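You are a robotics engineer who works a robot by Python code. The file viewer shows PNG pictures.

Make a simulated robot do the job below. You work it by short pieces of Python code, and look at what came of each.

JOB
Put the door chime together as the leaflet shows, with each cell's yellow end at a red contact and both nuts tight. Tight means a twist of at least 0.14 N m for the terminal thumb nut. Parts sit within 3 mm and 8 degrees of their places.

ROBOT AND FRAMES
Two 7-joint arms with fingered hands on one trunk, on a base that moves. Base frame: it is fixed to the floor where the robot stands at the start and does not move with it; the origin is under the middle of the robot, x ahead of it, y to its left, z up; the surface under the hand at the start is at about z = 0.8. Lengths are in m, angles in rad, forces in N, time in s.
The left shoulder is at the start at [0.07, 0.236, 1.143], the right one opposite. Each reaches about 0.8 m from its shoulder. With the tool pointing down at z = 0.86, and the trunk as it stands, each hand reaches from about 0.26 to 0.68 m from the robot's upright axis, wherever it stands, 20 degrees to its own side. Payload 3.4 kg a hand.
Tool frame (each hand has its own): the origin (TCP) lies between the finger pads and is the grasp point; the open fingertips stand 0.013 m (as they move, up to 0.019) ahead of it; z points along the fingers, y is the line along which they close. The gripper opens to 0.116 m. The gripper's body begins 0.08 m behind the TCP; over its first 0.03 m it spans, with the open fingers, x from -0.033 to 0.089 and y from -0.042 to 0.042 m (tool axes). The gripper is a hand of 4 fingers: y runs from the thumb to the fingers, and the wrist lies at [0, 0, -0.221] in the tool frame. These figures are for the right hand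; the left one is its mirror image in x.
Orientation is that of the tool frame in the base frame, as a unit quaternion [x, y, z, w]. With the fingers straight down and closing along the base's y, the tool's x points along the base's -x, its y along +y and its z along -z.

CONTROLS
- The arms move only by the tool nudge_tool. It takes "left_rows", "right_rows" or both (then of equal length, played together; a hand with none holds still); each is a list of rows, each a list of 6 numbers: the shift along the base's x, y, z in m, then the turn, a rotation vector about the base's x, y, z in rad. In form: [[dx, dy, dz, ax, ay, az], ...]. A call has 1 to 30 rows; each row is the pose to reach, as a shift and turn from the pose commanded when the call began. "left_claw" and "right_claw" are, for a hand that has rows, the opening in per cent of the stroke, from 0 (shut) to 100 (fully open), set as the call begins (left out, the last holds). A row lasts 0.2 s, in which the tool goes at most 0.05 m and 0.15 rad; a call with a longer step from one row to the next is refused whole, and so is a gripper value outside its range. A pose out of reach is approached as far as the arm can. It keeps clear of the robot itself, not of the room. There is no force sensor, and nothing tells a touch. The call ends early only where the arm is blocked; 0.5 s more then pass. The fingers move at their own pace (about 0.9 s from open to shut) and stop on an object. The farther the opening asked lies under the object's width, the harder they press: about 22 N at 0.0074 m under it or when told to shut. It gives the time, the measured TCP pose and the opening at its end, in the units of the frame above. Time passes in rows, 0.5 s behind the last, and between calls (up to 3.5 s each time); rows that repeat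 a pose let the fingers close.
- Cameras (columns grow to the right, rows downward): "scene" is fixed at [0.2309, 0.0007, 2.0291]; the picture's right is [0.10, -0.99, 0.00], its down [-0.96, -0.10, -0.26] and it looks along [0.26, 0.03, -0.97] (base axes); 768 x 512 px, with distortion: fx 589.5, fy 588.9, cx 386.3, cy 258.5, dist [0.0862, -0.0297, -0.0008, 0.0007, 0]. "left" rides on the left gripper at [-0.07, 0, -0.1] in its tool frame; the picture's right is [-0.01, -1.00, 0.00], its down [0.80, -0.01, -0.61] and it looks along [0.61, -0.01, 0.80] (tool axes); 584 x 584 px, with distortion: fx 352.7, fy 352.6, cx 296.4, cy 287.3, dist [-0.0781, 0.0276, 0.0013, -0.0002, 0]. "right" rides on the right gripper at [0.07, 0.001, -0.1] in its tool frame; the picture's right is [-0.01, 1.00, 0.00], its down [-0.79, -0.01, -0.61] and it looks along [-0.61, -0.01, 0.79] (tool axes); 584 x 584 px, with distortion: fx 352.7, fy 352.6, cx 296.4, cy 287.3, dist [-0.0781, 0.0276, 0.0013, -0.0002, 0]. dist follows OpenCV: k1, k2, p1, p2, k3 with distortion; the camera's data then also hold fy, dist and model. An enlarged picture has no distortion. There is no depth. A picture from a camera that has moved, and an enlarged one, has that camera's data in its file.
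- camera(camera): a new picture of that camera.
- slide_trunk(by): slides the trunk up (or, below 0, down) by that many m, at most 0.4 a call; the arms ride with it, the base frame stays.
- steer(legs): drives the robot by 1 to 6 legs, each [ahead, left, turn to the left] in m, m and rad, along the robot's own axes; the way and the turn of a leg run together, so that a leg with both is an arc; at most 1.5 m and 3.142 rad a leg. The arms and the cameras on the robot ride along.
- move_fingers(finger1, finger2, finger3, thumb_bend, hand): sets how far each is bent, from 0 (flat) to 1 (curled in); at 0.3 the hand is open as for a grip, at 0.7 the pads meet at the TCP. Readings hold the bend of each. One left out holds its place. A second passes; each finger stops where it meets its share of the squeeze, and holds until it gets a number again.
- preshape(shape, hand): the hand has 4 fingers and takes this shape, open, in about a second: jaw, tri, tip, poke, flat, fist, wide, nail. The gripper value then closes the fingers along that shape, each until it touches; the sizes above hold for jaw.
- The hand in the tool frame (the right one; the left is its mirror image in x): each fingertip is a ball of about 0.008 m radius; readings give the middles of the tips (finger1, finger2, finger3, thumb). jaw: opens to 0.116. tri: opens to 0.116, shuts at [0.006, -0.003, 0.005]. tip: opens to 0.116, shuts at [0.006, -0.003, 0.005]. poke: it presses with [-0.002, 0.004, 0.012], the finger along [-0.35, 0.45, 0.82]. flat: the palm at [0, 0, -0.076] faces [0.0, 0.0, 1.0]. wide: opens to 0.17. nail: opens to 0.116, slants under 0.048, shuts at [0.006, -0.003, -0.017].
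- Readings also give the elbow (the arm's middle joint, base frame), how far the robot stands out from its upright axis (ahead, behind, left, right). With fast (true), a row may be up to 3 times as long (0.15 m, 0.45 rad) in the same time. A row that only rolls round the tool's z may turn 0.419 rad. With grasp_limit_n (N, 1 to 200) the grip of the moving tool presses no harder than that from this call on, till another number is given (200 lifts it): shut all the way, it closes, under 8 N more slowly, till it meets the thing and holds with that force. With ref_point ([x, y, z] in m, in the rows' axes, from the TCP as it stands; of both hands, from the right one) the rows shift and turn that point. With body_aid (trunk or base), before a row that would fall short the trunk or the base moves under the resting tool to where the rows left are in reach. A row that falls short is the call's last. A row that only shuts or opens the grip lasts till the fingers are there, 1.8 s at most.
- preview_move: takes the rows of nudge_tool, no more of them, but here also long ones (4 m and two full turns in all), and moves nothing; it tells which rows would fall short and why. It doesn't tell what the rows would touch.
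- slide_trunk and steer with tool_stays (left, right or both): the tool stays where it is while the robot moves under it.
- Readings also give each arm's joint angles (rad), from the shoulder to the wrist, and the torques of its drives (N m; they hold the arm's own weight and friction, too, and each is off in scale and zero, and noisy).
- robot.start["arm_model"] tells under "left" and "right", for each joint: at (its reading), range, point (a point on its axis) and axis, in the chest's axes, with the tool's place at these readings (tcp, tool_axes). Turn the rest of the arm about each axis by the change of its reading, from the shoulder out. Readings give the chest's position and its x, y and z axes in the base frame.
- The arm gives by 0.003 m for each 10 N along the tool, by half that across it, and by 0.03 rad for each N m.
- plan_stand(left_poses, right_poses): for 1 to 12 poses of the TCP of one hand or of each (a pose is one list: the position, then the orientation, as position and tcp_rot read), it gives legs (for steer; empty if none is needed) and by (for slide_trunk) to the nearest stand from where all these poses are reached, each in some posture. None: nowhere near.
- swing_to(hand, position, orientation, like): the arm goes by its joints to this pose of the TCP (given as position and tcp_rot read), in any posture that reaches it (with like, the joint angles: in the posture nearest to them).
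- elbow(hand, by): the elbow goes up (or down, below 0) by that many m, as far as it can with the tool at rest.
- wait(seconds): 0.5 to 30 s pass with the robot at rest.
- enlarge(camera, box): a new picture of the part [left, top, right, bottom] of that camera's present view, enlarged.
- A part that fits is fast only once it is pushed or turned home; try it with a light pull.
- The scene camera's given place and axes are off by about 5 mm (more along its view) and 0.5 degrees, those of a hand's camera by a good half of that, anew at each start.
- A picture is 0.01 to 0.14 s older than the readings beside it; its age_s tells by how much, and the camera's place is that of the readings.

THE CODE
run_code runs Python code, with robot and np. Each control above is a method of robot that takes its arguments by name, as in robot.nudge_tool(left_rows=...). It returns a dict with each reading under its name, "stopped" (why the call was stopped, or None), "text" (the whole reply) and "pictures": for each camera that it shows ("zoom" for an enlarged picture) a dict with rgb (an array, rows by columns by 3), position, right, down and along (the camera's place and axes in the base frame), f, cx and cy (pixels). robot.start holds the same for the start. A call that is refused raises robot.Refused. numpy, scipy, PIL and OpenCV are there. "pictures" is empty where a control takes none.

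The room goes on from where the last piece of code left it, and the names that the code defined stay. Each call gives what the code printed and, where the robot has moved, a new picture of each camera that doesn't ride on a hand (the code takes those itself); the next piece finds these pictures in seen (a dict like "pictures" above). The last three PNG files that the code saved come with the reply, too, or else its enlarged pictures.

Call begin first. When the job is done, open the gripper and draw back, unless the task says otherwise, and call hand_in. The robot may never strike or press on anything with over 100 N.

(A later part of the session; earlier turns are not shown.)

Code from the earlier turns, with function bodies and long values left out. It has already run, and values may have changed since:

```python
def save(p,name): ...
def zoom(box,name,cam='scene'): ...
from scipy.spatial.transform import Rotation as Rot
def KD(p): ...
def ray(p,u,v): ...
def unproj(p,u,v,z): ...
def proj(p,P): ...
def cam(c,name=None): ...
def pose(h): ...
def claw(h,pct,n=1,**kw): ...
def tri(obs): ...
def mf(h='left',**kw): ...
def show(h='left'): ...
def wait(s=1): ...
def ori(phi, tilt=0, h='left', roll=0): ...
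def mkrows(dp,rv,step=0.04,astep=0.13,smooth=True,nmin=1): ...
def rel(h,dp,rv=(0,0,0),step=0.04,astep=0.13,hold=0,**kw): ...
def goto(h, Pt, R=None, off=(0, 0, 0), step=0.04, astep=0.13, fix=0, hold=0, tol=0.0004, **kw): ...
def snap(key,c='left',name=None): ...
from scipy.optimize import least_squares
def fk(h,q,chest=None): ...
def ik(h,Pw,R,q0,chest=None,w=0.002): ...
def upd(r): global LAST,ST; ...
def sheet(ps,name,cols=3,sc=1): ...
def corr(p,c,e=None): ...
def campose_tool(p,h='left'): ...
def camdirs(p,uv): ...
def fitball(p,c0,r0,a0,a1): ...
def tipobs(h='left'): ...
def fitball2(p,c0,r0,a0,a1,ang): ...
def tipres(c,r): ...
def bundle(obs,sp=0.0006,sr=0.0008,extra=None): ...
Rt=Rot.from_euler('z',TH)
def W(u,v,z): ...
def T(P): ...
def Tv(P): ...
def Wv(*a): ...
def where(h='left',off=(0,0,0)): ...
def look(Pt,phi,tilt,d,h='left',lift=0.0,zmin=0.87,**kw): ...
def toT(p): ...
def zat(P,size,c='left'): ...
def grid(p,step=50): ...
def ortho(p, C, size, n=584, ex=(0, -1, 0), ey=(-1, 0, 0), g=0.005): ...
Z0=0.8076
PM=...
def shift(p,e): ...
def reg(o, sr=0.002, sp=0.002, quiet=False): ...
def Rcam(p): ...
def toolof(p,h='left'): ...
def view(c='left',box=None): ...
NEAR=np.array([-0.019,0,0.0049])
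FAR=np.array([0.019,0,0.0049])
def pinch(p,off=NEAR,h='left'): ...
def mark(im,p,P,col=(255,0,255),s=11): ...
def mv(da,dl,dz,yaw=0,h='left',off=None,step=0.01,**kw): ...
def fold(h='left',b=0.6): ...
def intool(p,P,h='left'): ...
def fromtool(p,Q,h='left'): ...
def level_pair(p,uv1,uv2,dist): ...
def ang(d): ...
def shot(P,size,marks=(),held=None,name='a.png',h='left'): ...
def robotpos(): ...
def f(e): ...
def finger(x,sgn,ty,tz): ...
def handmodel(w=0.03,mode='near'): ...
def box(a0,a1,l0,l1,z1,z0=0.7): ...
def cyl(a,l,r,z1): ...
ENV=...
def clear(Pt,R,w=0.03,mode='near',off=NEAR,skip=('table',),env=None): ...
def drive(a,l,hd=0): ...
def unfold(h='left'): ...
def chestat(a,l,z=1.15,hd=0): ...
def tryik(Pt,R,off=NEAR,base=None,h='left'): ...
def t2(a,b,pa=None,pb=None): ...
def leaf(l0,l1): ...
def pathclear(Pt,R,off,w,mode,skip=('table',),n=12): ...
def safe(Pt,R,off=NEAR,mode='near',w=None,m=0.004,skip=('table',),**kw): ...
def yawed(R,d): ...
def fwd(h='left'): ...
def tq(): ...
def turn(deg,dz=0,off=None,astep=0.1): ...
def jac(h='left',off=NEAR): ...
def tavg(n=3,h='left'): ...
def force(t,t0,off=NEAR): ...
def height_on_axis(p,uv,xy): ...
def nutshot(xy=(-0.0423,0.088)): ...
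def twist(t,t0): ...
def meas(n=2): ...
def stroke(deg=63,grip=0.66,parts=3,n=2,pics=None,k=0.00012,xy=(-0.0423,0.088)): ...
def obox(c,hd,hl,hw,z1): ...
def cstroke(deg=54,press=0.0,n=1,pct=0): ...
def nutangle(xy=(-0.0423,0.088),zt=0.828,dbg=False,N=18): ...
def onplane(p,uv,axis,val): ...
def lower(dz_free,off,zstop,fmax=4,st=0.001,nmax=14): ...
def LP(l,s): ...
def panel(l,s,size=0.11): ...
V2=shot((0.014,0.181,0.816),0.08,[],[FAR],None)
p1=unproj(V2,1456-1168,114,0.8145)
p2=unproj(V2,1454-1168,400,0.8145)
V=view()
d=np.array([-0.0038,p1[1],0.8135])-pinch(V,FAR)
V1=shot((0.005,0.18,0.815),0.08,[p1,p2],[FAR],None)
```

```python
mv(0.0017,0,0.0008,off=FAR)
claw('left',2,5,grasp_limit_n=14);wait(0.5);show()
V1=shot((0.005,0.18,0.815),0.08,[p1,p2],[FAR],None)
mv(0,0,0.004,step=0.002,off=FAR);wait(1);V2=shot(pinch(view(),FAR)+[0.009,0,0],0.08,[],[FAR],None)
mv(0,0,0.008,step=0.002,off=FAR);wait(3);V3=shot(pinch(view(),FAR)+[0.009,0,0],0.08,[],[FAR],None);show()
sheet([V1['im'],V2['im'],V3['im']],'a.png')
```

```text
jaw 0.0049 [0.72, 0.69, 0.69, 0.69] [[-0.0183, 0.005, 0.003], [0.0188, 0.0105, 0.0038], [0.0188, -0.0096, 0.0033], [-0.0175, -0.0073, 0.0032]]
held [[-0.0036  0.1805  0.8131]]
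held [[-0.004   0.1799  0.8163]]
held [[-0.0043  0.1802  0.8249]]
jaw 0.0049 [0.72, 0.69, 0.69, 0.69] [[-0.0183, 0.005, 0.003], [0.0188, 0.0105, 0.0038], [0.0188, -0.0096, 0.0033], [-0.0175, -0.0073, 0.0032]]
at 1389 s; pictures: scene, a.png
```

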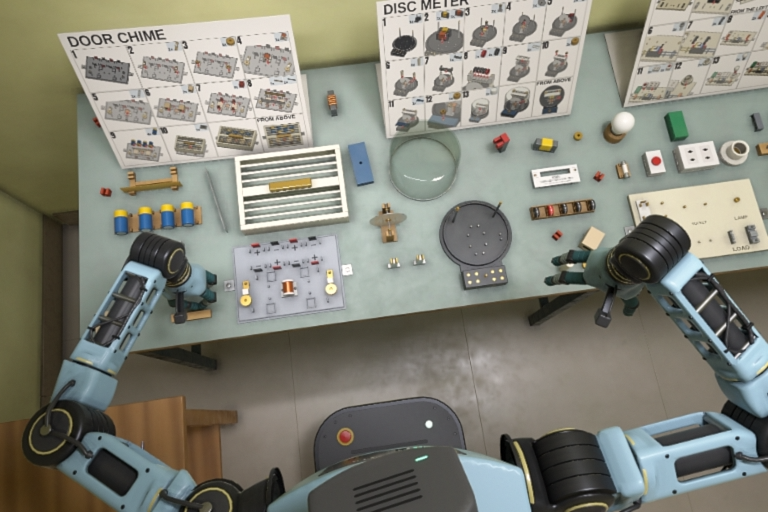

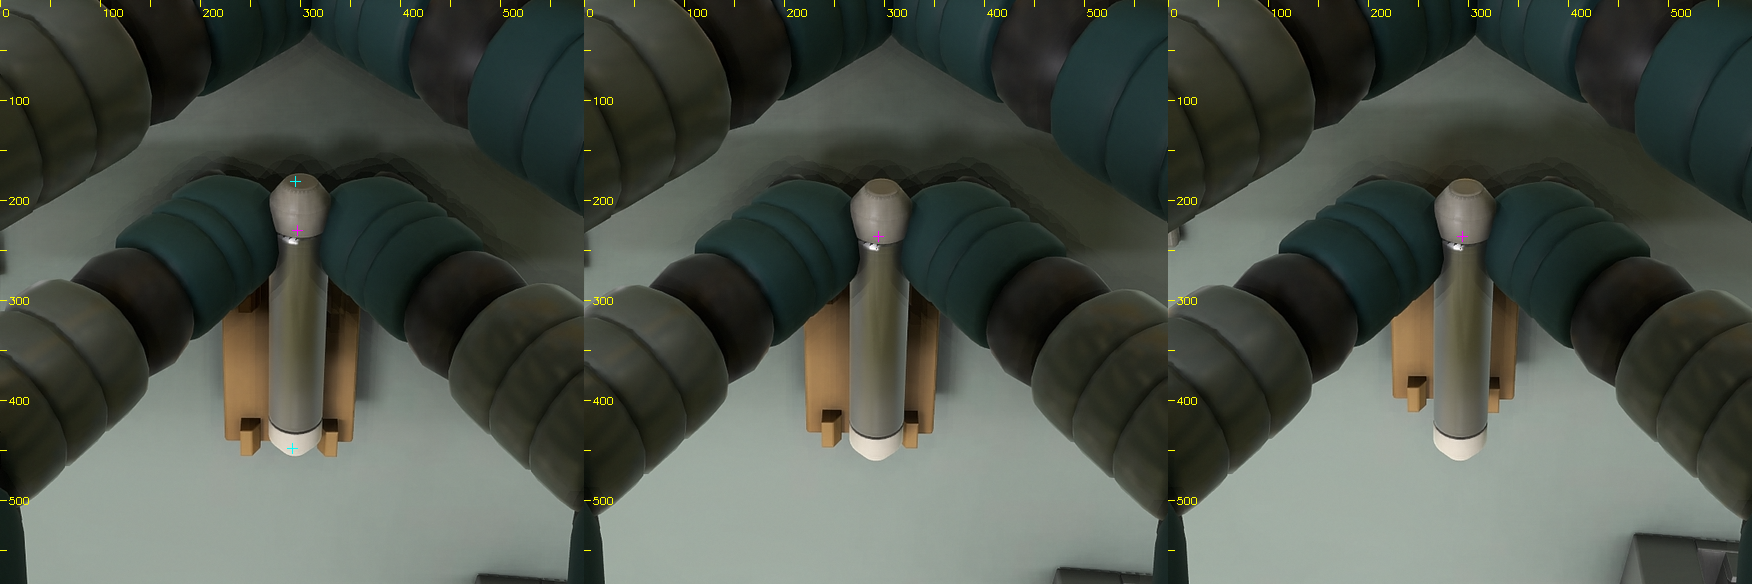

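```python
p1,p2=level_pair(V1,(300,180.5),(295,450),0.047);print(p1,p2,pinch(V1,FAR),ang(p2-p1))
HP=np.array([intool(V1,p1),intool(V1,p2)])
Rg=yawed(pose('left')[1],-ang(p2-p1))
mv(0,0,0.04,step=0.008,off=FAR)
goto('left',(-0.052,0.0,0.865),Rg,off=HP[1],step=0.02)
goto('left',(-0.052,0.0,0.8286),Rg,off=HP[1],step=0.008,fix=1);wait(0.5);where(off=HP[1])
V=shot((-0.055,0.0,0.825),0.11,[(-0.0433,0,0.8286),'blf','brf','blb','brb'],HP)
```

```text
[-0.0126  0.1808  0.8154] [0.0344 0.1809 0.8154] [-0.0036  0.1805  0.8131] 0.18485188900670943
left pt [-0.0522  0.0006  0.8291] phi 0.3 tilt -7.4 roll -0.2 q [1.038, 0.86, -1.365, 1.993, 1.286, -1.581, -0.461] w 0.0049
held [[-0.0996  0.0022  0.8293]
 [-0.0526  0.0023  0.8295]]
at 1396 s; pictures: scene, a.png
```

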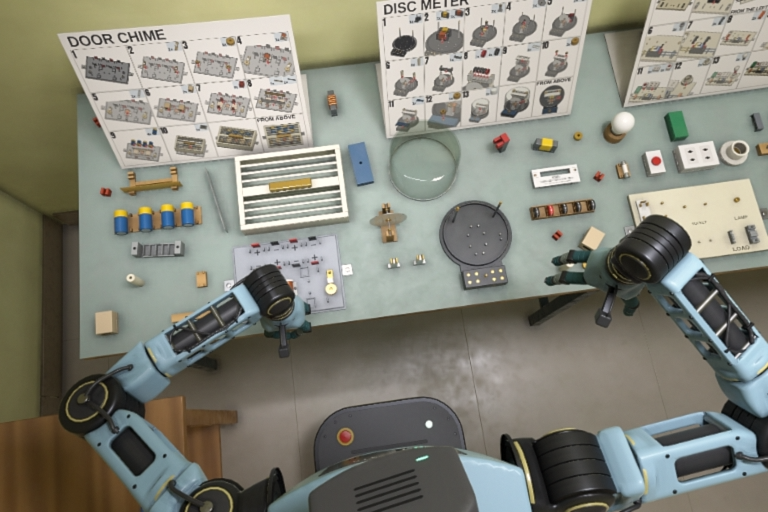

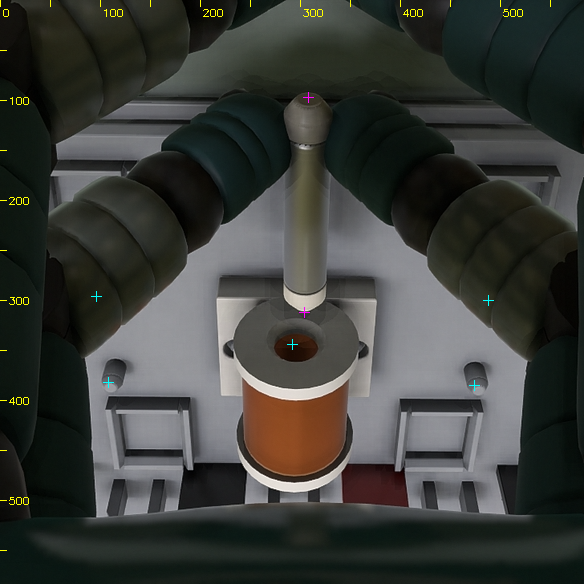

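```python
goto('right',(-0.1,-0.4,1.0),ori(20,10,'right'));where('right')
goto('right',(-0.065,-0.25,0.93),ori(90,25,'right'));where('right')
goto('right',(-0.065,-0.2,0.895),ori(90,32,'right'));where('right');wait(0.5)
Rv=zat((-0.06,0,0.828),0.11,'right');V2=shot((-0.065,0.0,0.828),0.065,[(-0.0433,0,0.8286)],HP,None)
sheet([grid(Rv),V2['im']],'a.png',2)
```

```text
right pt [-0.0998 -0.3995  0.9983] phi 20.0 tilt 10.1 roll 0.2 q [2.262, 1.253, -2.142, 2.328, 1.67, -1.361, -0.895] w 0.1157
right pt [-0.0655 -0.2518  0.9299] phi 90.2 tilt 25.3 roll -0.0 q [1.829, 0.864, -2.014, 2.019, 1.861, -0.895, -2.149] w 0.1157
right pt [-0.0633 -0.1987  0.8953] phi 89.4 tilt 31.5 roll 0.4 q [1.709, 0.737, -2.018, 1.944, 1.84, -0.71, -2.126] w 0.1157
held [[-0.0996  0.0019  0.8282]
 [-0.0526  0.002   0.8283]]
at 1403 s; pictures: scene, a.png
```

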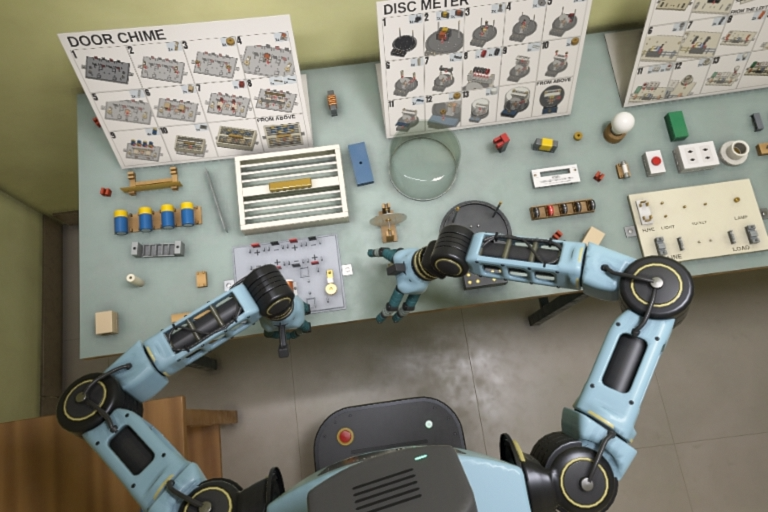

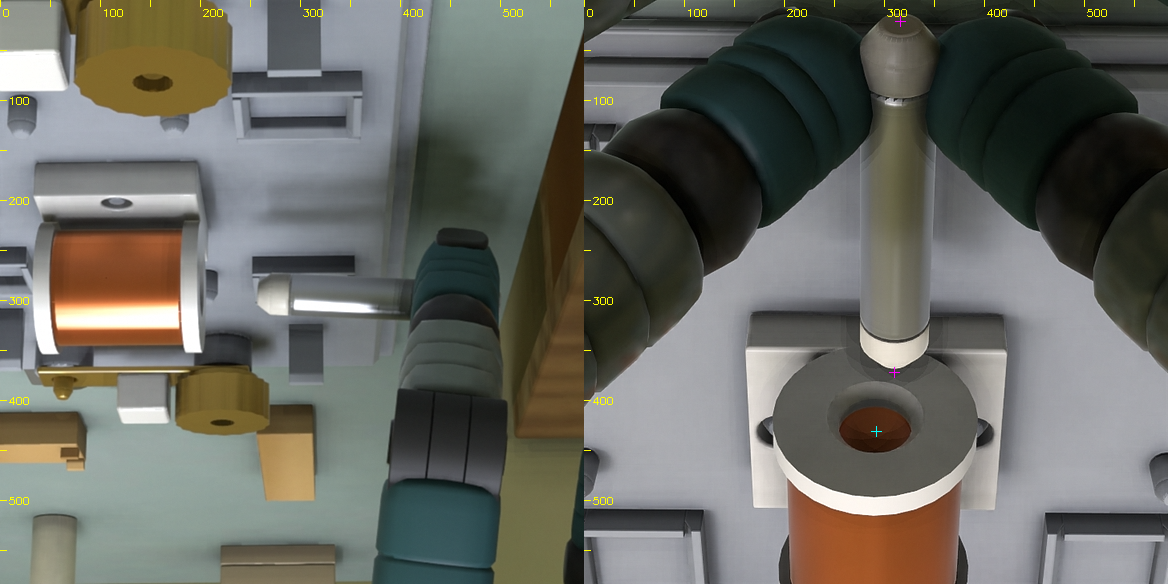

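```python
def pitch(deg,off):
    ref=pose('left')[1].apply(off);return rel('left',(0,0,0),Wv(0,-1,0)*np.radians(deg),ref_point=[float(x) for x in ref])
pitch(1.0,HP[1]);mv(0.004,-0.002,-0.0006,step=0.002,off=HP[1]);t0=tavg(3).mean(0)
ims=[grid(zat((-0.055,0,0.828),0.09,'right')),shot((-0.055,0.0,0.828),0.065,[],None,None)['im']]
for i in range(4):
    mv(0.003,0,0,step=0.0015,off=HP[1]);F=force(tavg(2).mean(0),t0,FAR);print(fromtool(view(),HP[1]),F.round(1))
    if np.linalg.norm(F[:2])>2.5: break
ims+=[grid(zat((-0.055,0,0.828),0.09,'right')),shot((-0.055,0.0,0.828),0.065,[],None,None)['im']]
sheet(ims,'a.png',4,0.75)
```

```text
[-0.0467 -0.      0.8289] [-0.1 -0.1 -0.4]
[-0.0427  0.0005  0.8284] [ 0.  -0.1 -0.4]
[-0.0403 -0.0003  0.8286] [ 0.1 -0.1 -0.5]
[-0.0383 -0.0001  0.8291] [ 0.1 -0.1 -0.8]
at 1414 s; pictures: scene, a.png
```

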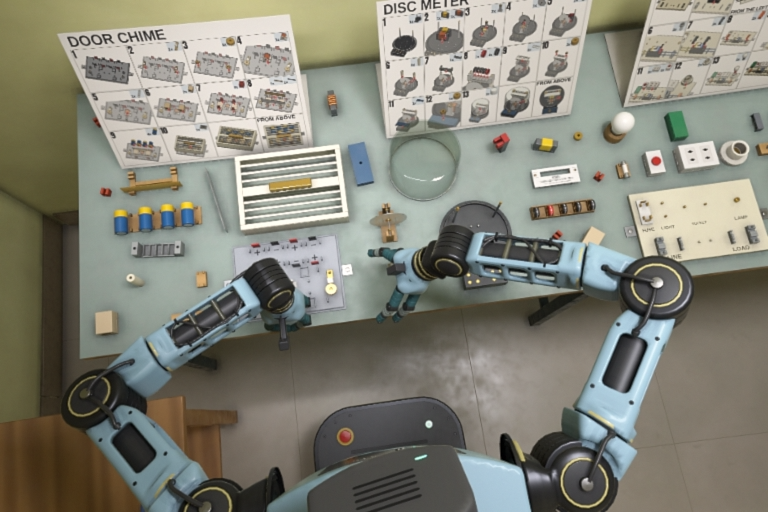

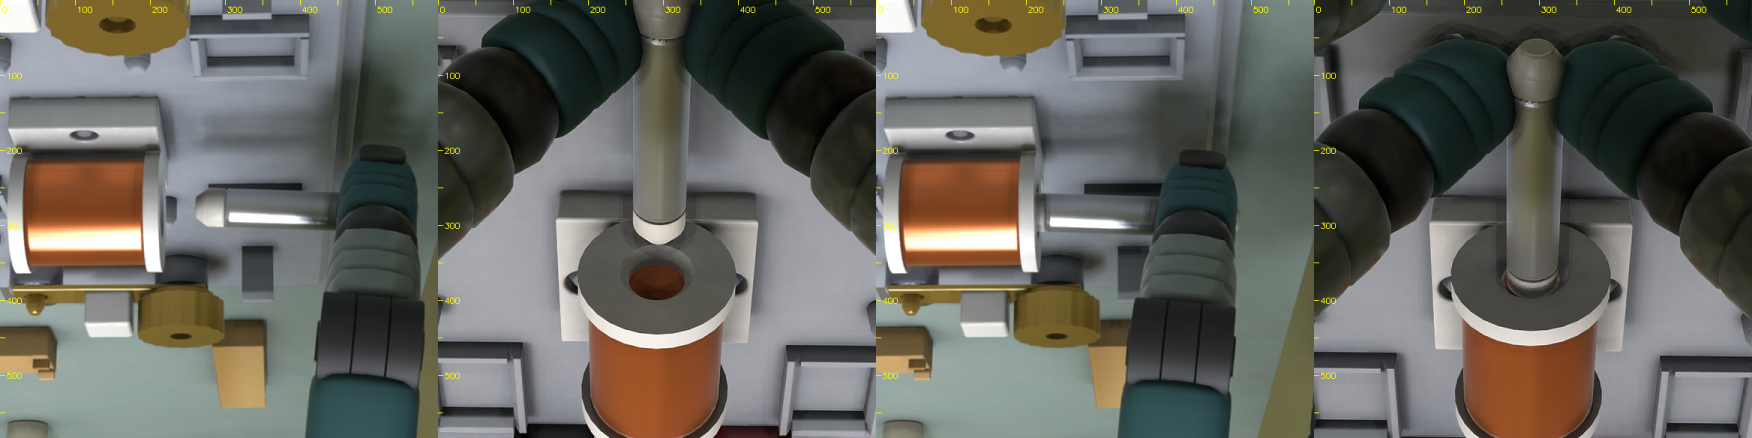

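```python
for i in range(7):
    mv(0.0033,0,0,step=0.0017,off=HP[1]);F=force(tavg(2).mean(0),t0,FAR);print(fromtool(view(),HP[1]),F.round(1))
    if np.linalg.norm(F[:2])>3: break
ims=[grid(zat((-0.035,0,0.828),0.09,'right')),shot((-0.04,0.0,0.828),0.075,[],None,None)['im']]
sheet(ims,'a.png',2)
```

```text
[-0.0336  0.0005  0.8286] [-0.1 -0.1 -0.4]
[-0.0305  0.0004  0.8284] [ 0.  -0.  -0.8]
[-0.0257 -0.0002  0.8281] [-0.1 -0.1 -0.3]
[-0.0239 -0.0005  0.8276] [-0.1 -0.2 -0.9]
[-0.0209  0.0001  0.8281] [-0.2 -0.2 -0.8]
[-0.0174 -0.      0.8273] [-0.  -0.1 -1.2]
[-0.014   0.0002  0.8278] [-1.2 -0.6 -2. ]
at 1426 s; pictures: scene, a.png
```

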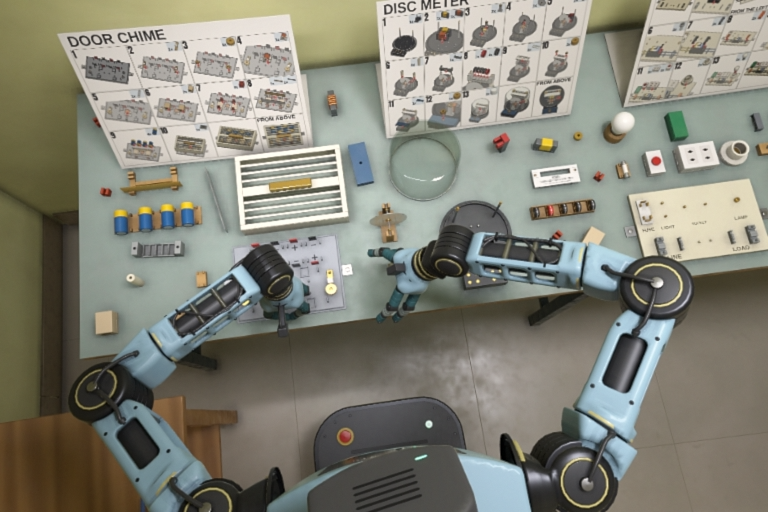

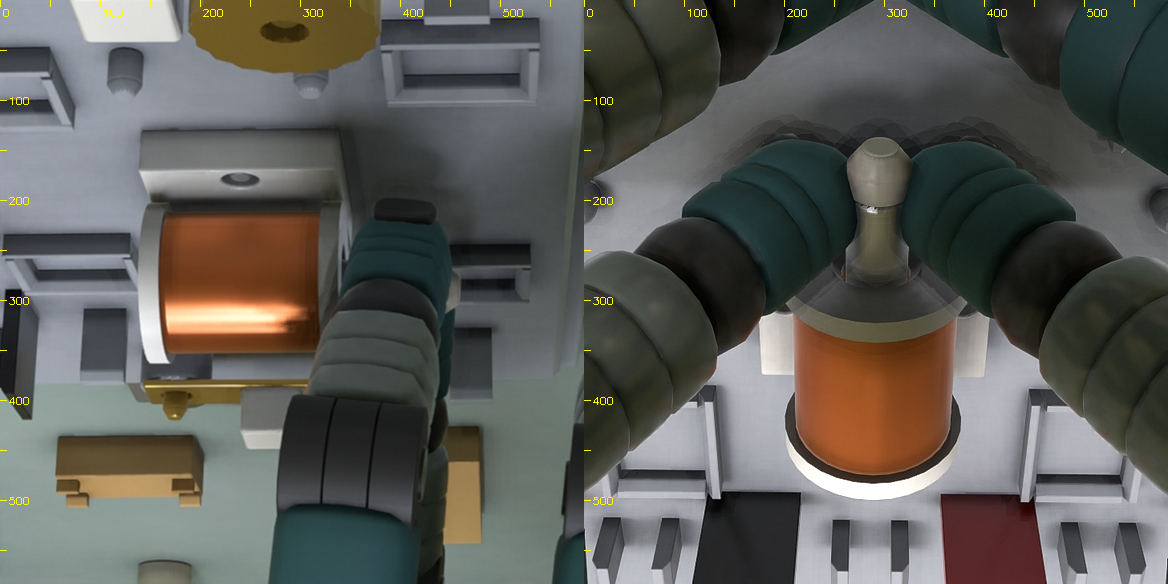

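```python
claw('left',12,4,grasp_limit_n=200);mv(-0.024,0,0,step=0.004,off=FAR);claw('left',0,5);show()
V=shot((-0.05,0.0,0.828),0.075,[(-0.0433,0,0.8286)],[FAR],None)
ims=[grid(zat((-0.035,0,0.828),0.09,'right')),V['im']]
d=np.array([-0.071,0,0.8286])-pinch(V,FAR);print(d);mv(*d,step=0.002,off=FAR);t0=tavg(3).mean(0)
for i in range(4):
    mv(0.002,0,0,step=0.001,off=FAR);F=force(tavg(2).mean(0),t0,FAR);print(fromtool(view(),FAR),F.round(1))
ims+=[grid(zat((-0.035,0,0.828),0.09,'right'))]
sheet(ims,'a.png',3)
```

```text
jaw 0.0 [0.71, 0.72, 0.72, 0.7] [[-0.0187, 0.006, 0.0047], [0.0192, 0.0053, 0.0044], [0.0189, -0.0052, 0.0038], [-0.0177, -0.0046, 0.0047]]
held [[-0.0759 -0.0003  0.8252]]
[0.0049 0.0003 0.0034]
[-0.0683 -0.0002  0.8281] [ 0.1 -0.  -0.1]
[-0.0678 -0.0002  0.8277] [-0.2 -0.1 -0.1]
[-0.0658  0.0005  0.8281] [-0.  -0.1 -0.2]
[-0.0631  0.0007  0.8275] [-0.7 -0.3  0.4]
at 1442 s; pictures: scene, a.png
```

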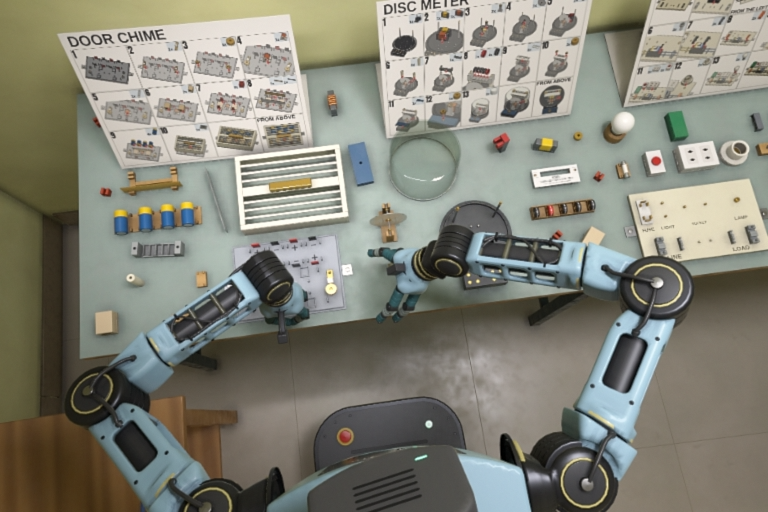

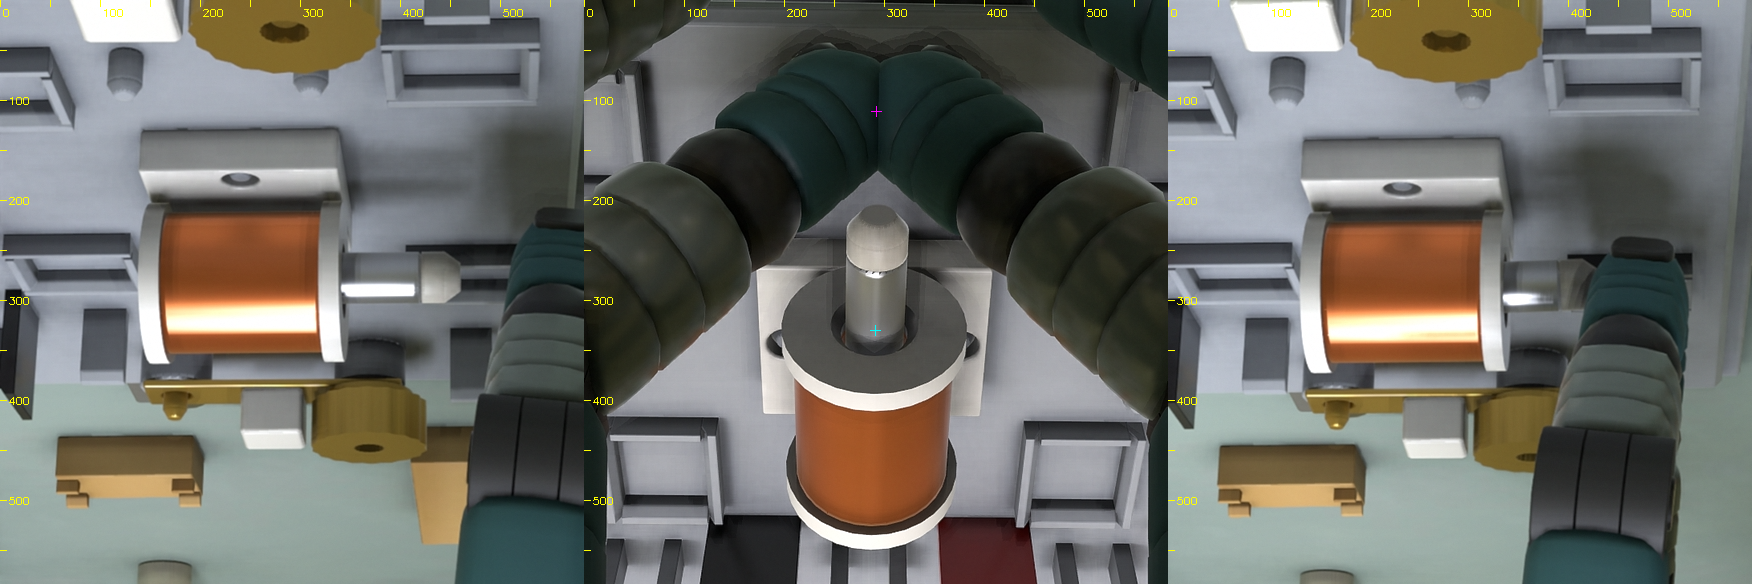

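```python
ims=[]
for i in range(4):
    mv(0.0013,0,0,step=0.001,off=FAR);F=force(tavg(2).mean(0),t0,FAR);print(fromtool(view(),FAR),F.round(1))
    if i%2: ims+=[grid(zat((-0.03,0,0.828),0.08,'right'))]
mv(-0.008,0,0,step=0.002,off=FAR);wait(0.5);ims+=[grid(zat((-0.03,0,0.828),0.08,'right'))]
sheet(ims,'a.png',3)
```

```text
[-0.0621  0.0009  0.8283] [-0.1 -0.1 -0.7]
[-0.0617  0.0004  0.8283] [-0.2 -0.   0.1]
[-0.059   0.0005  0.8277] [-0.3 -0.3 -0.2]
[-0.0578  0.0007  0.8279] [-0.2  0.   0. ]
at 1450 s; pictures: scene, a.png
```

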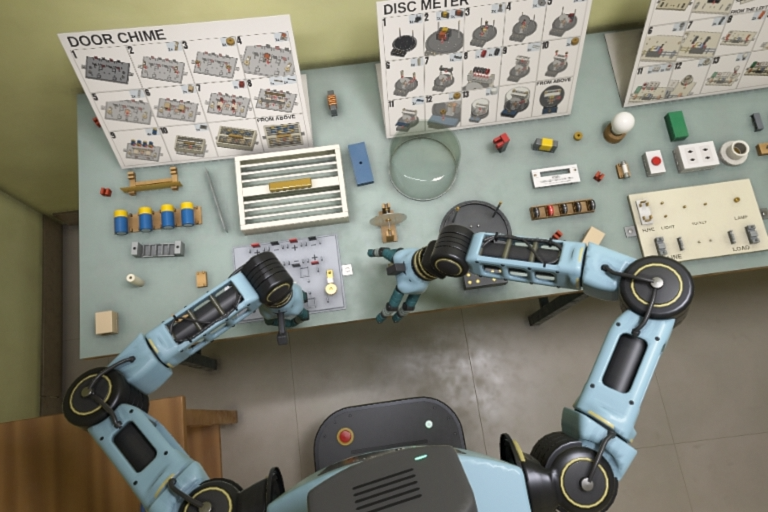

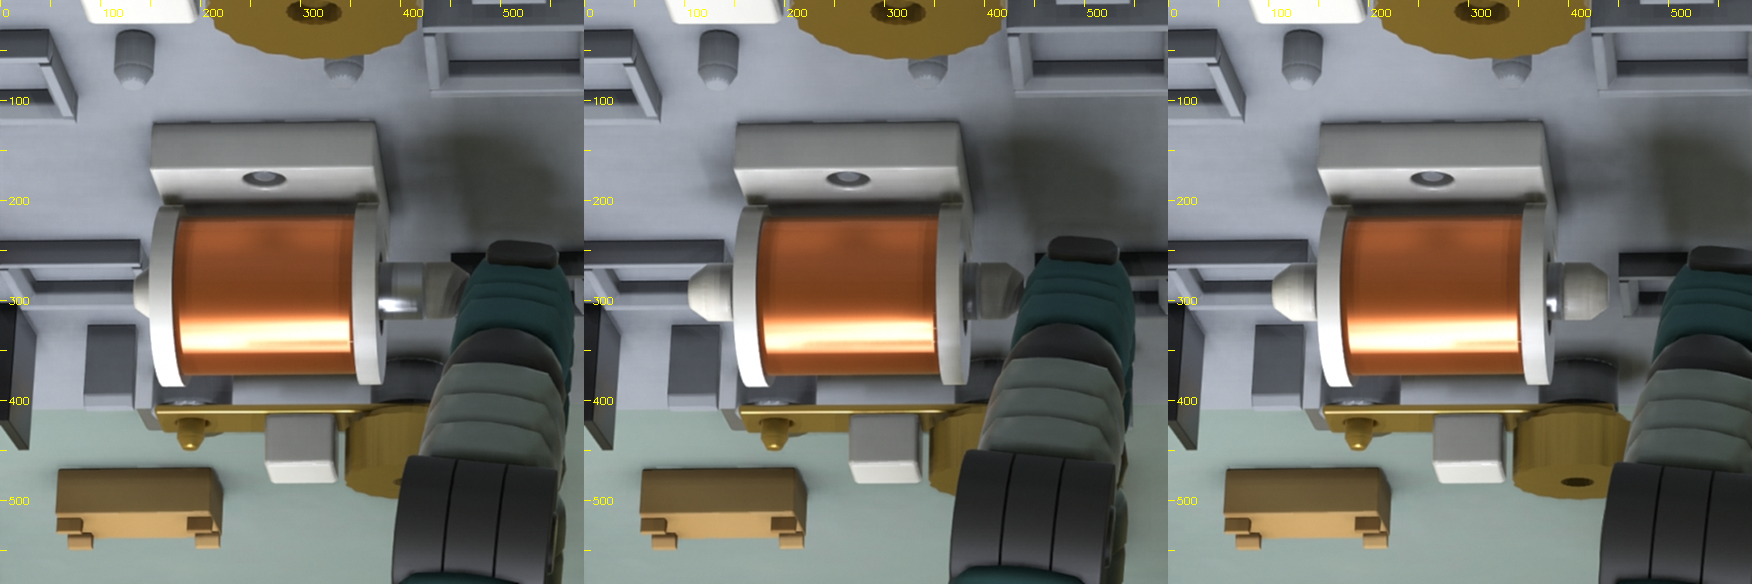

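```python
def parkR():
    goto('right',(-0.08,-0.3,0.97),ori(70,15,'right'))
    p,_=robotpos()
    goto('right',(p[0]+0.36,p[1]-0.36,1.07),ori(0,0,'right'));where('right')
mv(-0.01,0,0.05,step=0.01,off=FAR)
parkR()
ENV['coil']=box(-0.052,-0.0045,-0.0128,0.0128,0.8415);ENV['plunger']=box(0.004,0.037,0.17,0.19,0.815)
upd(robot.preshape(shape='tip',hand='left'));claw('left',50,4);show()
goto('left',(-0.06,0.15,0.93),ori(30,0),off=NEAR)
print(safe((-0.052,0.37,0.90),ori(90,25),NEAR,'all',step=0.03))
print(safe((-0.052,0.37,0.848),ori(90,25),NEAR,'all',step=0.02));wait(0.5);where(off=NEAR)
V=shot((-0.052,0.37,0.825),0.11,[],[NEAR])
```

```text
robot at [-0.4842 -0.1653] heading -0.1 chest z 1.1763 [0.487, 0.263, 0.493, 0.516]
right pt [-0.1254 -0.5252  1.0668] phi 0.3 tilt -0.3 roll 0.2 q [2.372, 1.501, -2.014, 2.112, 1.806, -1.848, -0.942] w 0.1157
tip 0.057 [0.5, 0.5, 0.5, 0.5] [[-0.0193, 0.0358, 0.0049], [0.0187, 0.0371, 0.005], [0.0196, -0.0358, 0.0048], [-0.0176, -0.0367, 0.0058]]
[(0.0596, 'spacer'), (0.0718, 'box1')]
[(0.0141, 'box1'), (0.042, 'spacer')]
left pt [-0.0514  0.3709  0.847 ] phi 90.0 tilt 24.8 roll 0.0 q [0.948, 1.368, -1.21, 1.609, 1.012, -1.442, 0.316] w 0.0572
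held [[-0.0515  0.3711  0.8467]]
at 1465 s; pictures: scene, a.png
```

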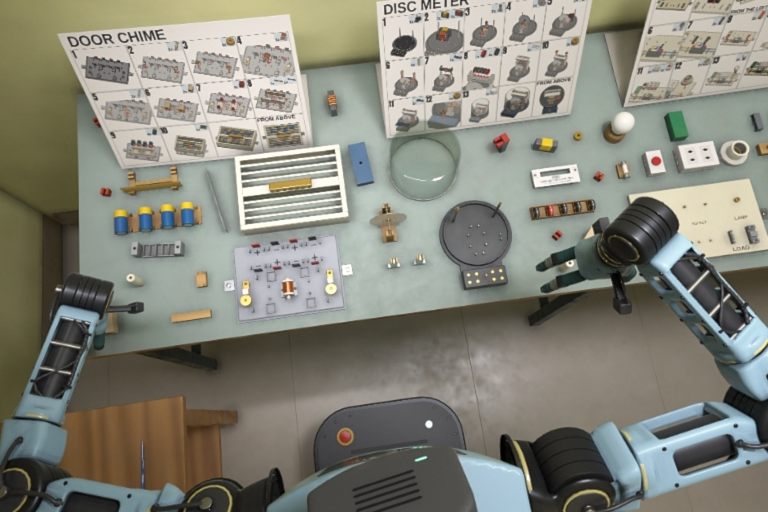

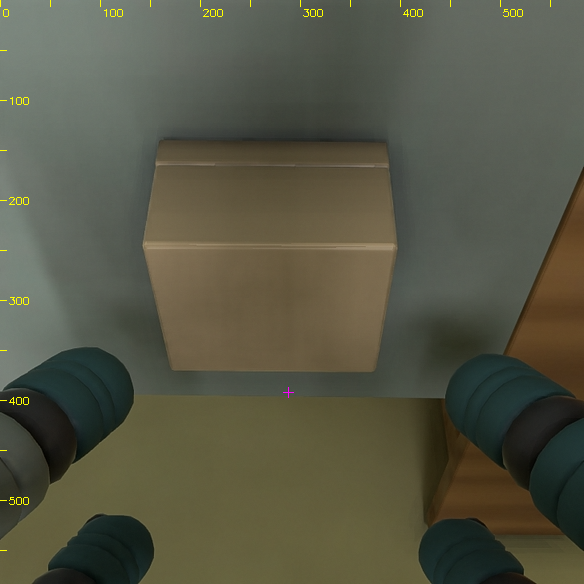

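```python
def fitrigid(p,M,uv,x0,tiltsd=0.001,zsd=None):
    M=np.array(M,float);uv=np.array(uv,float);uv[:,0]%=584
    def pts(x): return Rot.from_euler('z',x[3]).apply(Rot.from_rotvec([x[4],x[5],0]).apply(M))+x[:3]
    s=least_squares(lambda x:np.r_[(proj(p,pts(x))-uv).ravel(),x[4:]/tiltsd,[] if zsd is None else [(x[2]-x0[2])/zsd]],np.r_[x0[:3],np.radians(x0[3]),0,0],x_scale=[.001]*3+[.02]*3)
    print('fit',s.x[:3],'yaw %.1f tilt %s'%(np.degrees(s.x[3]),np.degrees(s.x[4:]).round(1)),'res',s.fun[:2*len(M)].round(1))
    return s.x[:3],Rot.from_euler('z',s.x[3])*Rot.from_rotvec([s.x[4],s.x[5],0])
def boxM(L=0.044,Wd=0.032,Hh=0.030):
    # frame: x along the camera's heading, y to its left; order: near foot R,L; near top R,L; far top R,L (R = picture left)
    return [(-Wd/2,-L/2,0),(-Wd/2,L/2,0),(-Wd/2,-L/2,Hh),(-Wd/2,L/2,Hh),(Wd/2,-L/2,Hh),(Wd/2,L/2,Hh)]
uv=[(160,139),(386,141),(143,244),(397,246),(171,371),(377,372)]
for Hh in(0.029,0.030): Pb,Rb=fitrigid(V,boxM(Hh=Hh),uv,(-0.05,0.37,0.8,90))
d=np.r_[Pb[:2],0.8235]-pinch(V);print(d)
mv(d[0],d[1],0,yaw=ang(Rb.apply([1,0,0]))-ang(fwd()));mv(0,0,d[2],step=0.005)
claw('left',31,5);wait(0.5);show()
V1=shot(pinch(view()),0.09,[],[NEAR],None)
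mv(0,0,0.03,step=0.006);wait(1)
V2=shot(pinch(view()),0.09,[],[NEAR],None)
sheet([V1['im'],V2['im']],'a.png',2)
```

```text
fit [-0.0483  0.3689  0.8006] yaw 90.5 tilt [0. 0.] res [-1.2  1.9  1.3  1.3 -1.1 -0.8  1.3 -1.2  0.7 -0.7 -1.2 -0.4]
fit [-0.0483  0.3693  0.7993] yaw 90.5 tilt [ 0. -0.] res [-0.2  0.2  0.5 -0.3 -0.5  0.3  0.7 -0.1  1.  -0.2 -1.6  0. ]
[ 0.0033 -0.0017 -0.0232]
tip 0.0367 [0.56, 0.6, 0.61, 0.56] [[-0.019, 0.0275, 0.0053], [0.0186, 0.0217, 0.0039], [0.0189, -0.0223, 0.0043], [-0.0176, -0.0292, 0.0055]]
held [[-0.0489  0.3678  0.8222]]
held [[-0.0467  0.3684  0.8522]]
at 1472 s; pictures: scene, a.png
```

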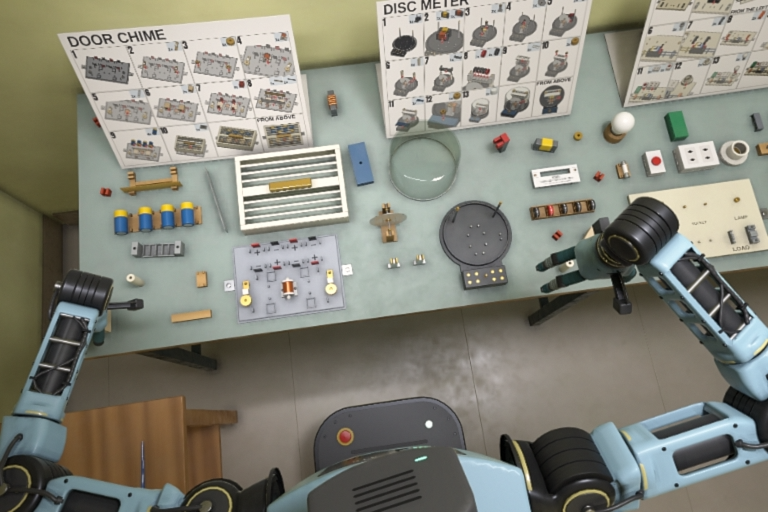

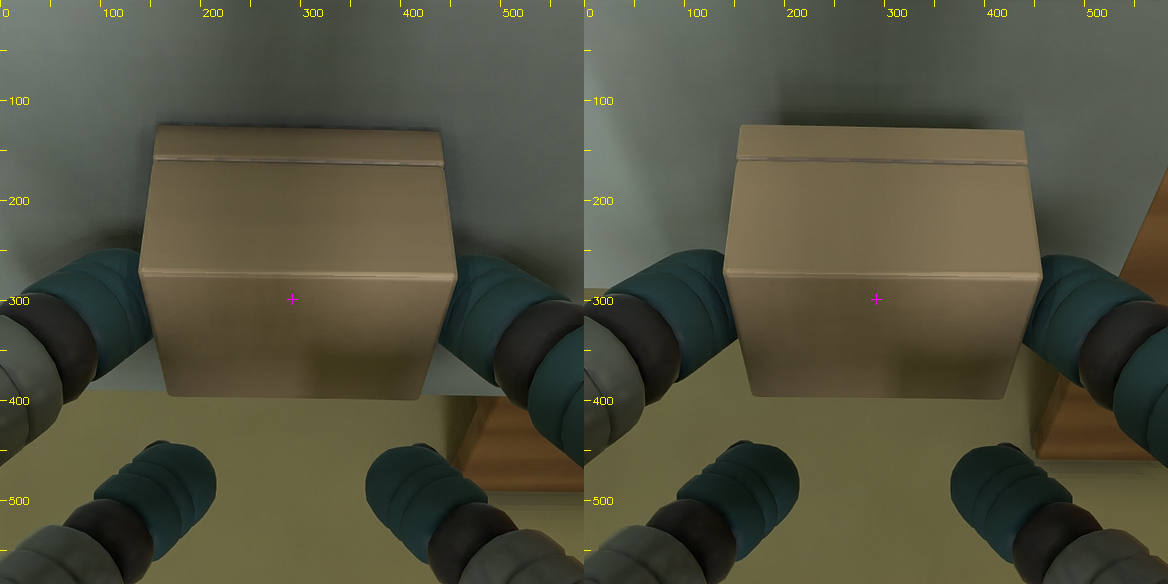

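```python
Pb,Rb=fitrigid(V2,boxM(),[(740,124),(1024,130),(723,271),(1043,277),(751,397),(1004,399)],(-0.048,0.368,0.83,90),tiltsd=0.02)
HB=intool(V2,Pb);RB=toolof(V2)[1].inv()*Rb
HBc=np.array([intool(V2,Pb+Rb.apply(m)) for m in boxM()])
def Rfor(Rheld,yaw): return Rt*Rot.from_euler('z',np.radians(yaw))*Rheld.inv()
del ENV['box1']
Rg=Rfor(RB,90)
mv(0,0,0.05,step=0.02)
goto('left',(-0.0283,0.042,0.88),Rg,off=HB,step=0.03)
goto('left',(-0.0283,0.042,0.845),Rg,off=HB,step=0.02,fix=1);wait(0.5)
V=shot((-0.0283,0.03,0.82),0.13,['blf','blb','cr','brf','brb'],HBc);print(fromtool(V,HB));where()
```

```text
fit [-0.0472  0.3695  0.8302] yaw 89.7 tilt [-0.3 -0. ] res [ 1.2 -0.8 -1.  -0.9 -0.3  0.6  0.3 -0.3  1.   0.3 -1.2  1.3]
held [[-0.0057  0.0275  0.8452]
 [-0.0497  0.0274  0.8452]
 [-0.0057  0.0274  0.8752]
 [-0.0497  0.0273  0.8752]
 [-0.0058  0.0594  0.8753]
 [-0.0498  0.0593  0.8753]]
[-0.0277  0.0434  0.8452]
left pt [-0.0267  0.0569  0.8796] phi 90.7 tilt 24.9 roll -0.5 q [1.393, 0.668, -1.655, 1.74, 1.21, -1.798, 1.101] w 0.0359
at 1479 s; pictures: scene, a.png
```

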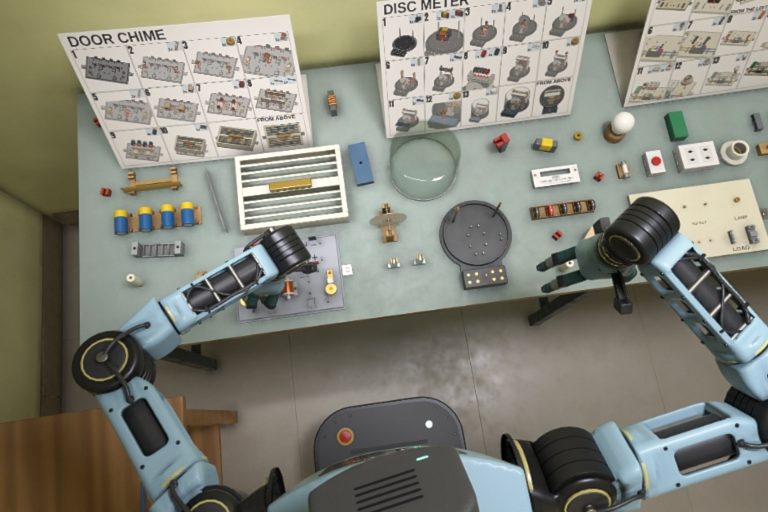

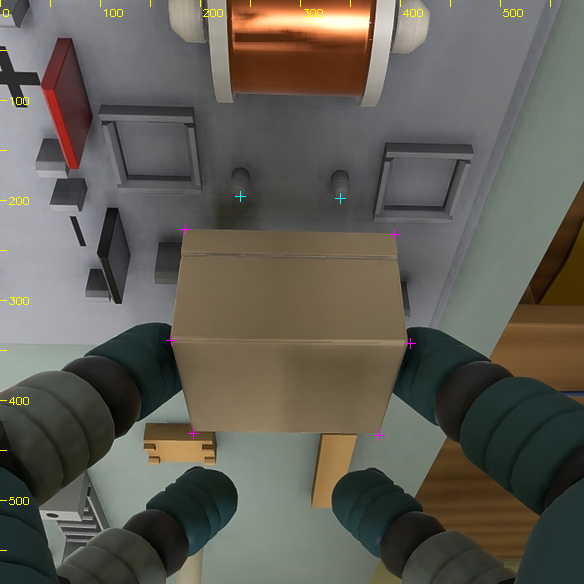

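```python
PM.update({'frL_b':(0.0168,0.0251,Z0),'frL_f':(-0.0047,0.0251,Z0),'ffL_b':(-0.0516,0.032,Z0),'ffL_f':(-0.0733,0.032,Z0)})
e=reg([(V,240,193,'blb'),(V,341,196,'blf'),(V,101,106,'frL_b'),(V,194,108,'frL_f'),(V,386,144,'ffL_b'),(V,471,145,'ffL_f')],sr=0.0015,sp=0.0015)
Vr=shift(V,e);B=fromtool(Vr,HB);yw=ang((toolof(Vr)[1]*RB).apply([1,0,0]));print(B,yw)
mv(-0.0283-B[0],0.042-B[1],0,yaw=90-yw,off=HB);mv(0,0,0.8165-B[2],step=0.005);wait(0.5)
V=shot((-0.0283,0.01,0.815),0.13,['frL_b','frL_f','ffL_b','ffL_f','cr','brf','brb'],HBc);print(fromtool(V,HB))
```

```text
reg [ 0.0002  0.0008  0.0002 -0.0002  0.      0.0007] res mm [ 0.16 -0.17 -0.04 -0.31  0.05  0.05 -0.25  0.25 -0.14 -0.12  0.23  0.28]
[-0.0276  0.0443  0.8455] 90.15246641573275
held [[-0.007   0.0244  0.8159]
 [-0.051   0.0247  0.816 ]
 [-0.0069  0.0244  0.8459]
 [-0.0509  0.0247  0.846 ]
 [-0.0067  0.0564  0.846 ]
 [-0.0507  0.0567  0.846 ]]
[-0.0289  0.0406  0.816 ]
at 1482 s; pictures: scene, a.png
```

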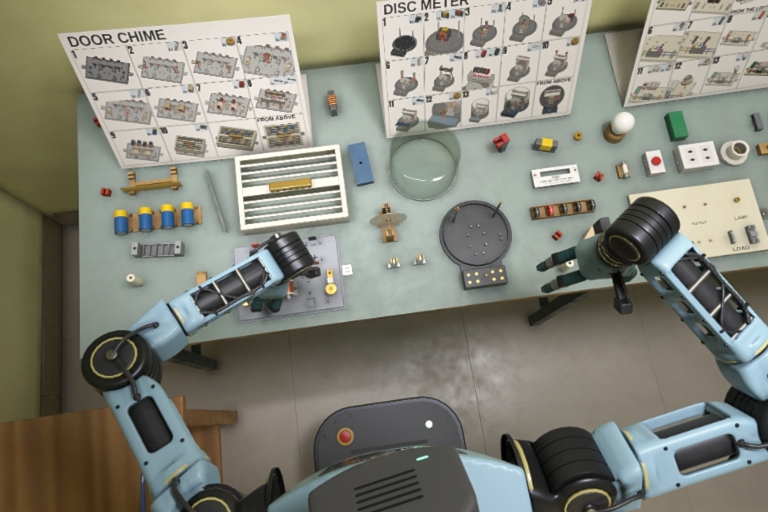

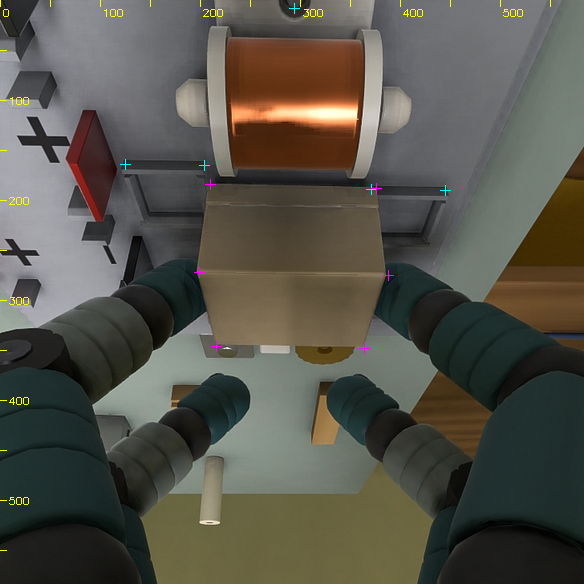

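```python
e=reg([(V,124,160,'frL_b'),(V,205,161,'frL_f'),(V,445,187,'ffL_f'),(V,43,140,'P2'),(V,15.5,252.5,'P1')],sr=0.0015,sp=0.0015)
Vr=shift(V,e)
B,Rb=fitrigid(Vr,boxM(),[(210,184),(374,186),(199,271),(386,274),(216,345),(363,347)],(-0.028,0.042,0.816,90),tiltsd=0.01);print(fromtool(Vr,HB))
B=(B+fromtool(Vr,HB))/2
mv(-0.0283-B[0],0.042-B[1],0,yaw=(90-ang(Rb.apply([1,0,0])))/2,off=HB)
lower(0.8145-B[2],HB,0.802,fmax=7,nmax=16)
V=shot((-0.0283,0.01,0.815),0.13,['frL_b','frL_f','ffL_b','ffL_f','cr'],HBc)
```

```text
reg [ 0.      0.0015 -0.0003 -0.0011  0.0038  0.0052] res mm [-0.52 -0.11 -0.7   0.06  0.47  0.11  0.24  0.11  0.66 -0.21]
fit [-0.0287  0.0426  0.8149] yaw 90.0 tilt [0.2 0.1] res [-0.7  0.1  0.5  1.1 -0.3  0.1  0.3 -0.4  0.  -0.2  0.1 -0.8]
[-0.0289  0.042   0.8157]
0.8141 F [-0.1 -0.2  0.5] | 0.8135 F [-0.1 -0.4  2.3] | 0.8127 F [ 0.1 -0.4  3. ] | 0.8117 F [ 0.8 -0.5  3.1] | 0.8092 F [0.8 0.3 0. ] | 0.8091 F [ 0.7  0.3 -0.4] | 0.8079 F [ 0.7 -0.1 -0.1] | 0.8080 F [-0.   0.   0.3] | 0.8067 F [0.6 1.  1.4] | 0.8054 F [0.4 1.1 1.3] | 0.8053 F [0.3 1.7 2.4] | 0.8039 F [1.6 1.2 2.8] | 0.8027 F [1.3 1.5 3. ] | 0.8021 F [1.5 1.2 2.1] | 0.8020 F [0.7 0.2 3. ] | 0.8005 F [2.1 0.1 4.5] | 
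held [[-0.0074  0.0238  0.8005]
 [-0.0514  0.024   0.8004]
 [-0.0075  0.0238  0.8305]
 [-0.0515  0.0241  0.8304]
 [-0.0073  0.0558  0.8305]
 [-0.0513  0.0561  0.8304]]
at 1514 s; pictures: scene, a.png
```

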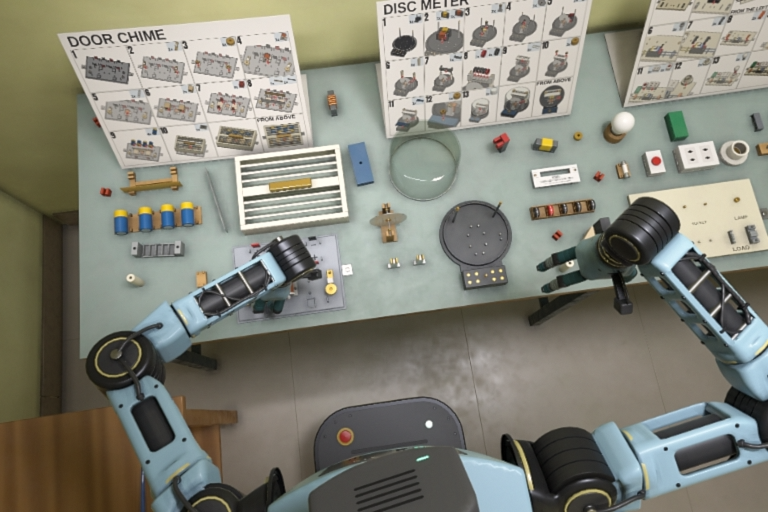

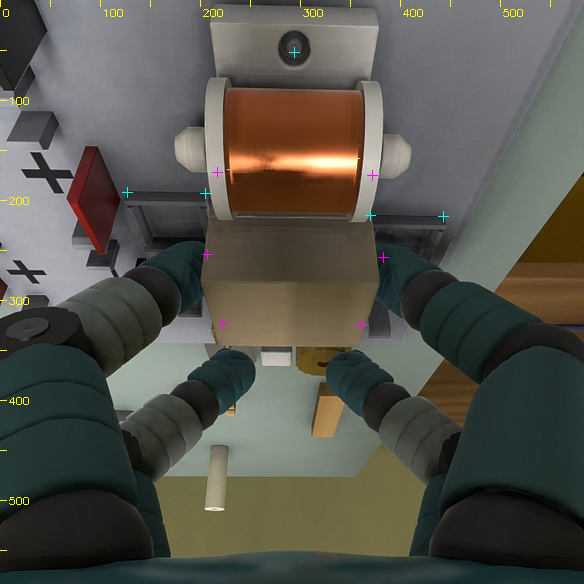

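```python
mv(0,0,0.003);claw('left',50,4);mv(0,0,0.03,step=0.006)
claw('left',3,5)
goto('left',(-0.0283,0.042,0.85),ori(90,15),off=NEAR,step=0.005,fix=1)
def press(zfree,fmax=10,off=NEAR,nmax=14):
    z=fromtool(view(),off)[2];mv(0,0,zfree-z,step=0.003,off=off);t0=tavg(2).mean(0);tot=0
    for i in range(nmax):
        mv(0,0,-0.001,off=off);tot+=0.001;F=force(tavg(1).mean(0),t0,off);print('%.4f %.1f'%(fromtool(view(),off)[2],F[2]),end=' | ')
        if F[2]>fmax: break
    print();mv(0,0,tot+0.004,step=0.003,off=off)
press(0.847)
claw('left',70,4);mv(0,0,0.02)
goto('left',(-0.0283,0.05,0.875),ori(90,-5),off=NEAR,step=0.01);wait(0.5)
V=shot((-0.0283,0.025,0.82),0.13,['frL_b','frL_f','ffL_b','ffL_f','cr']+[(-0.0283+m[1],0.042+m[0],Z0+m[2]) for m in boxM()],None)
```

```text
0.8469 2.2 | 0.8460 3.5 | 0.8463 5.6 | 0.8467 4.8 | 0.8462 7.6 | 0.8461 12.2 |
at 1536 s; pictures: scene, a.png
```

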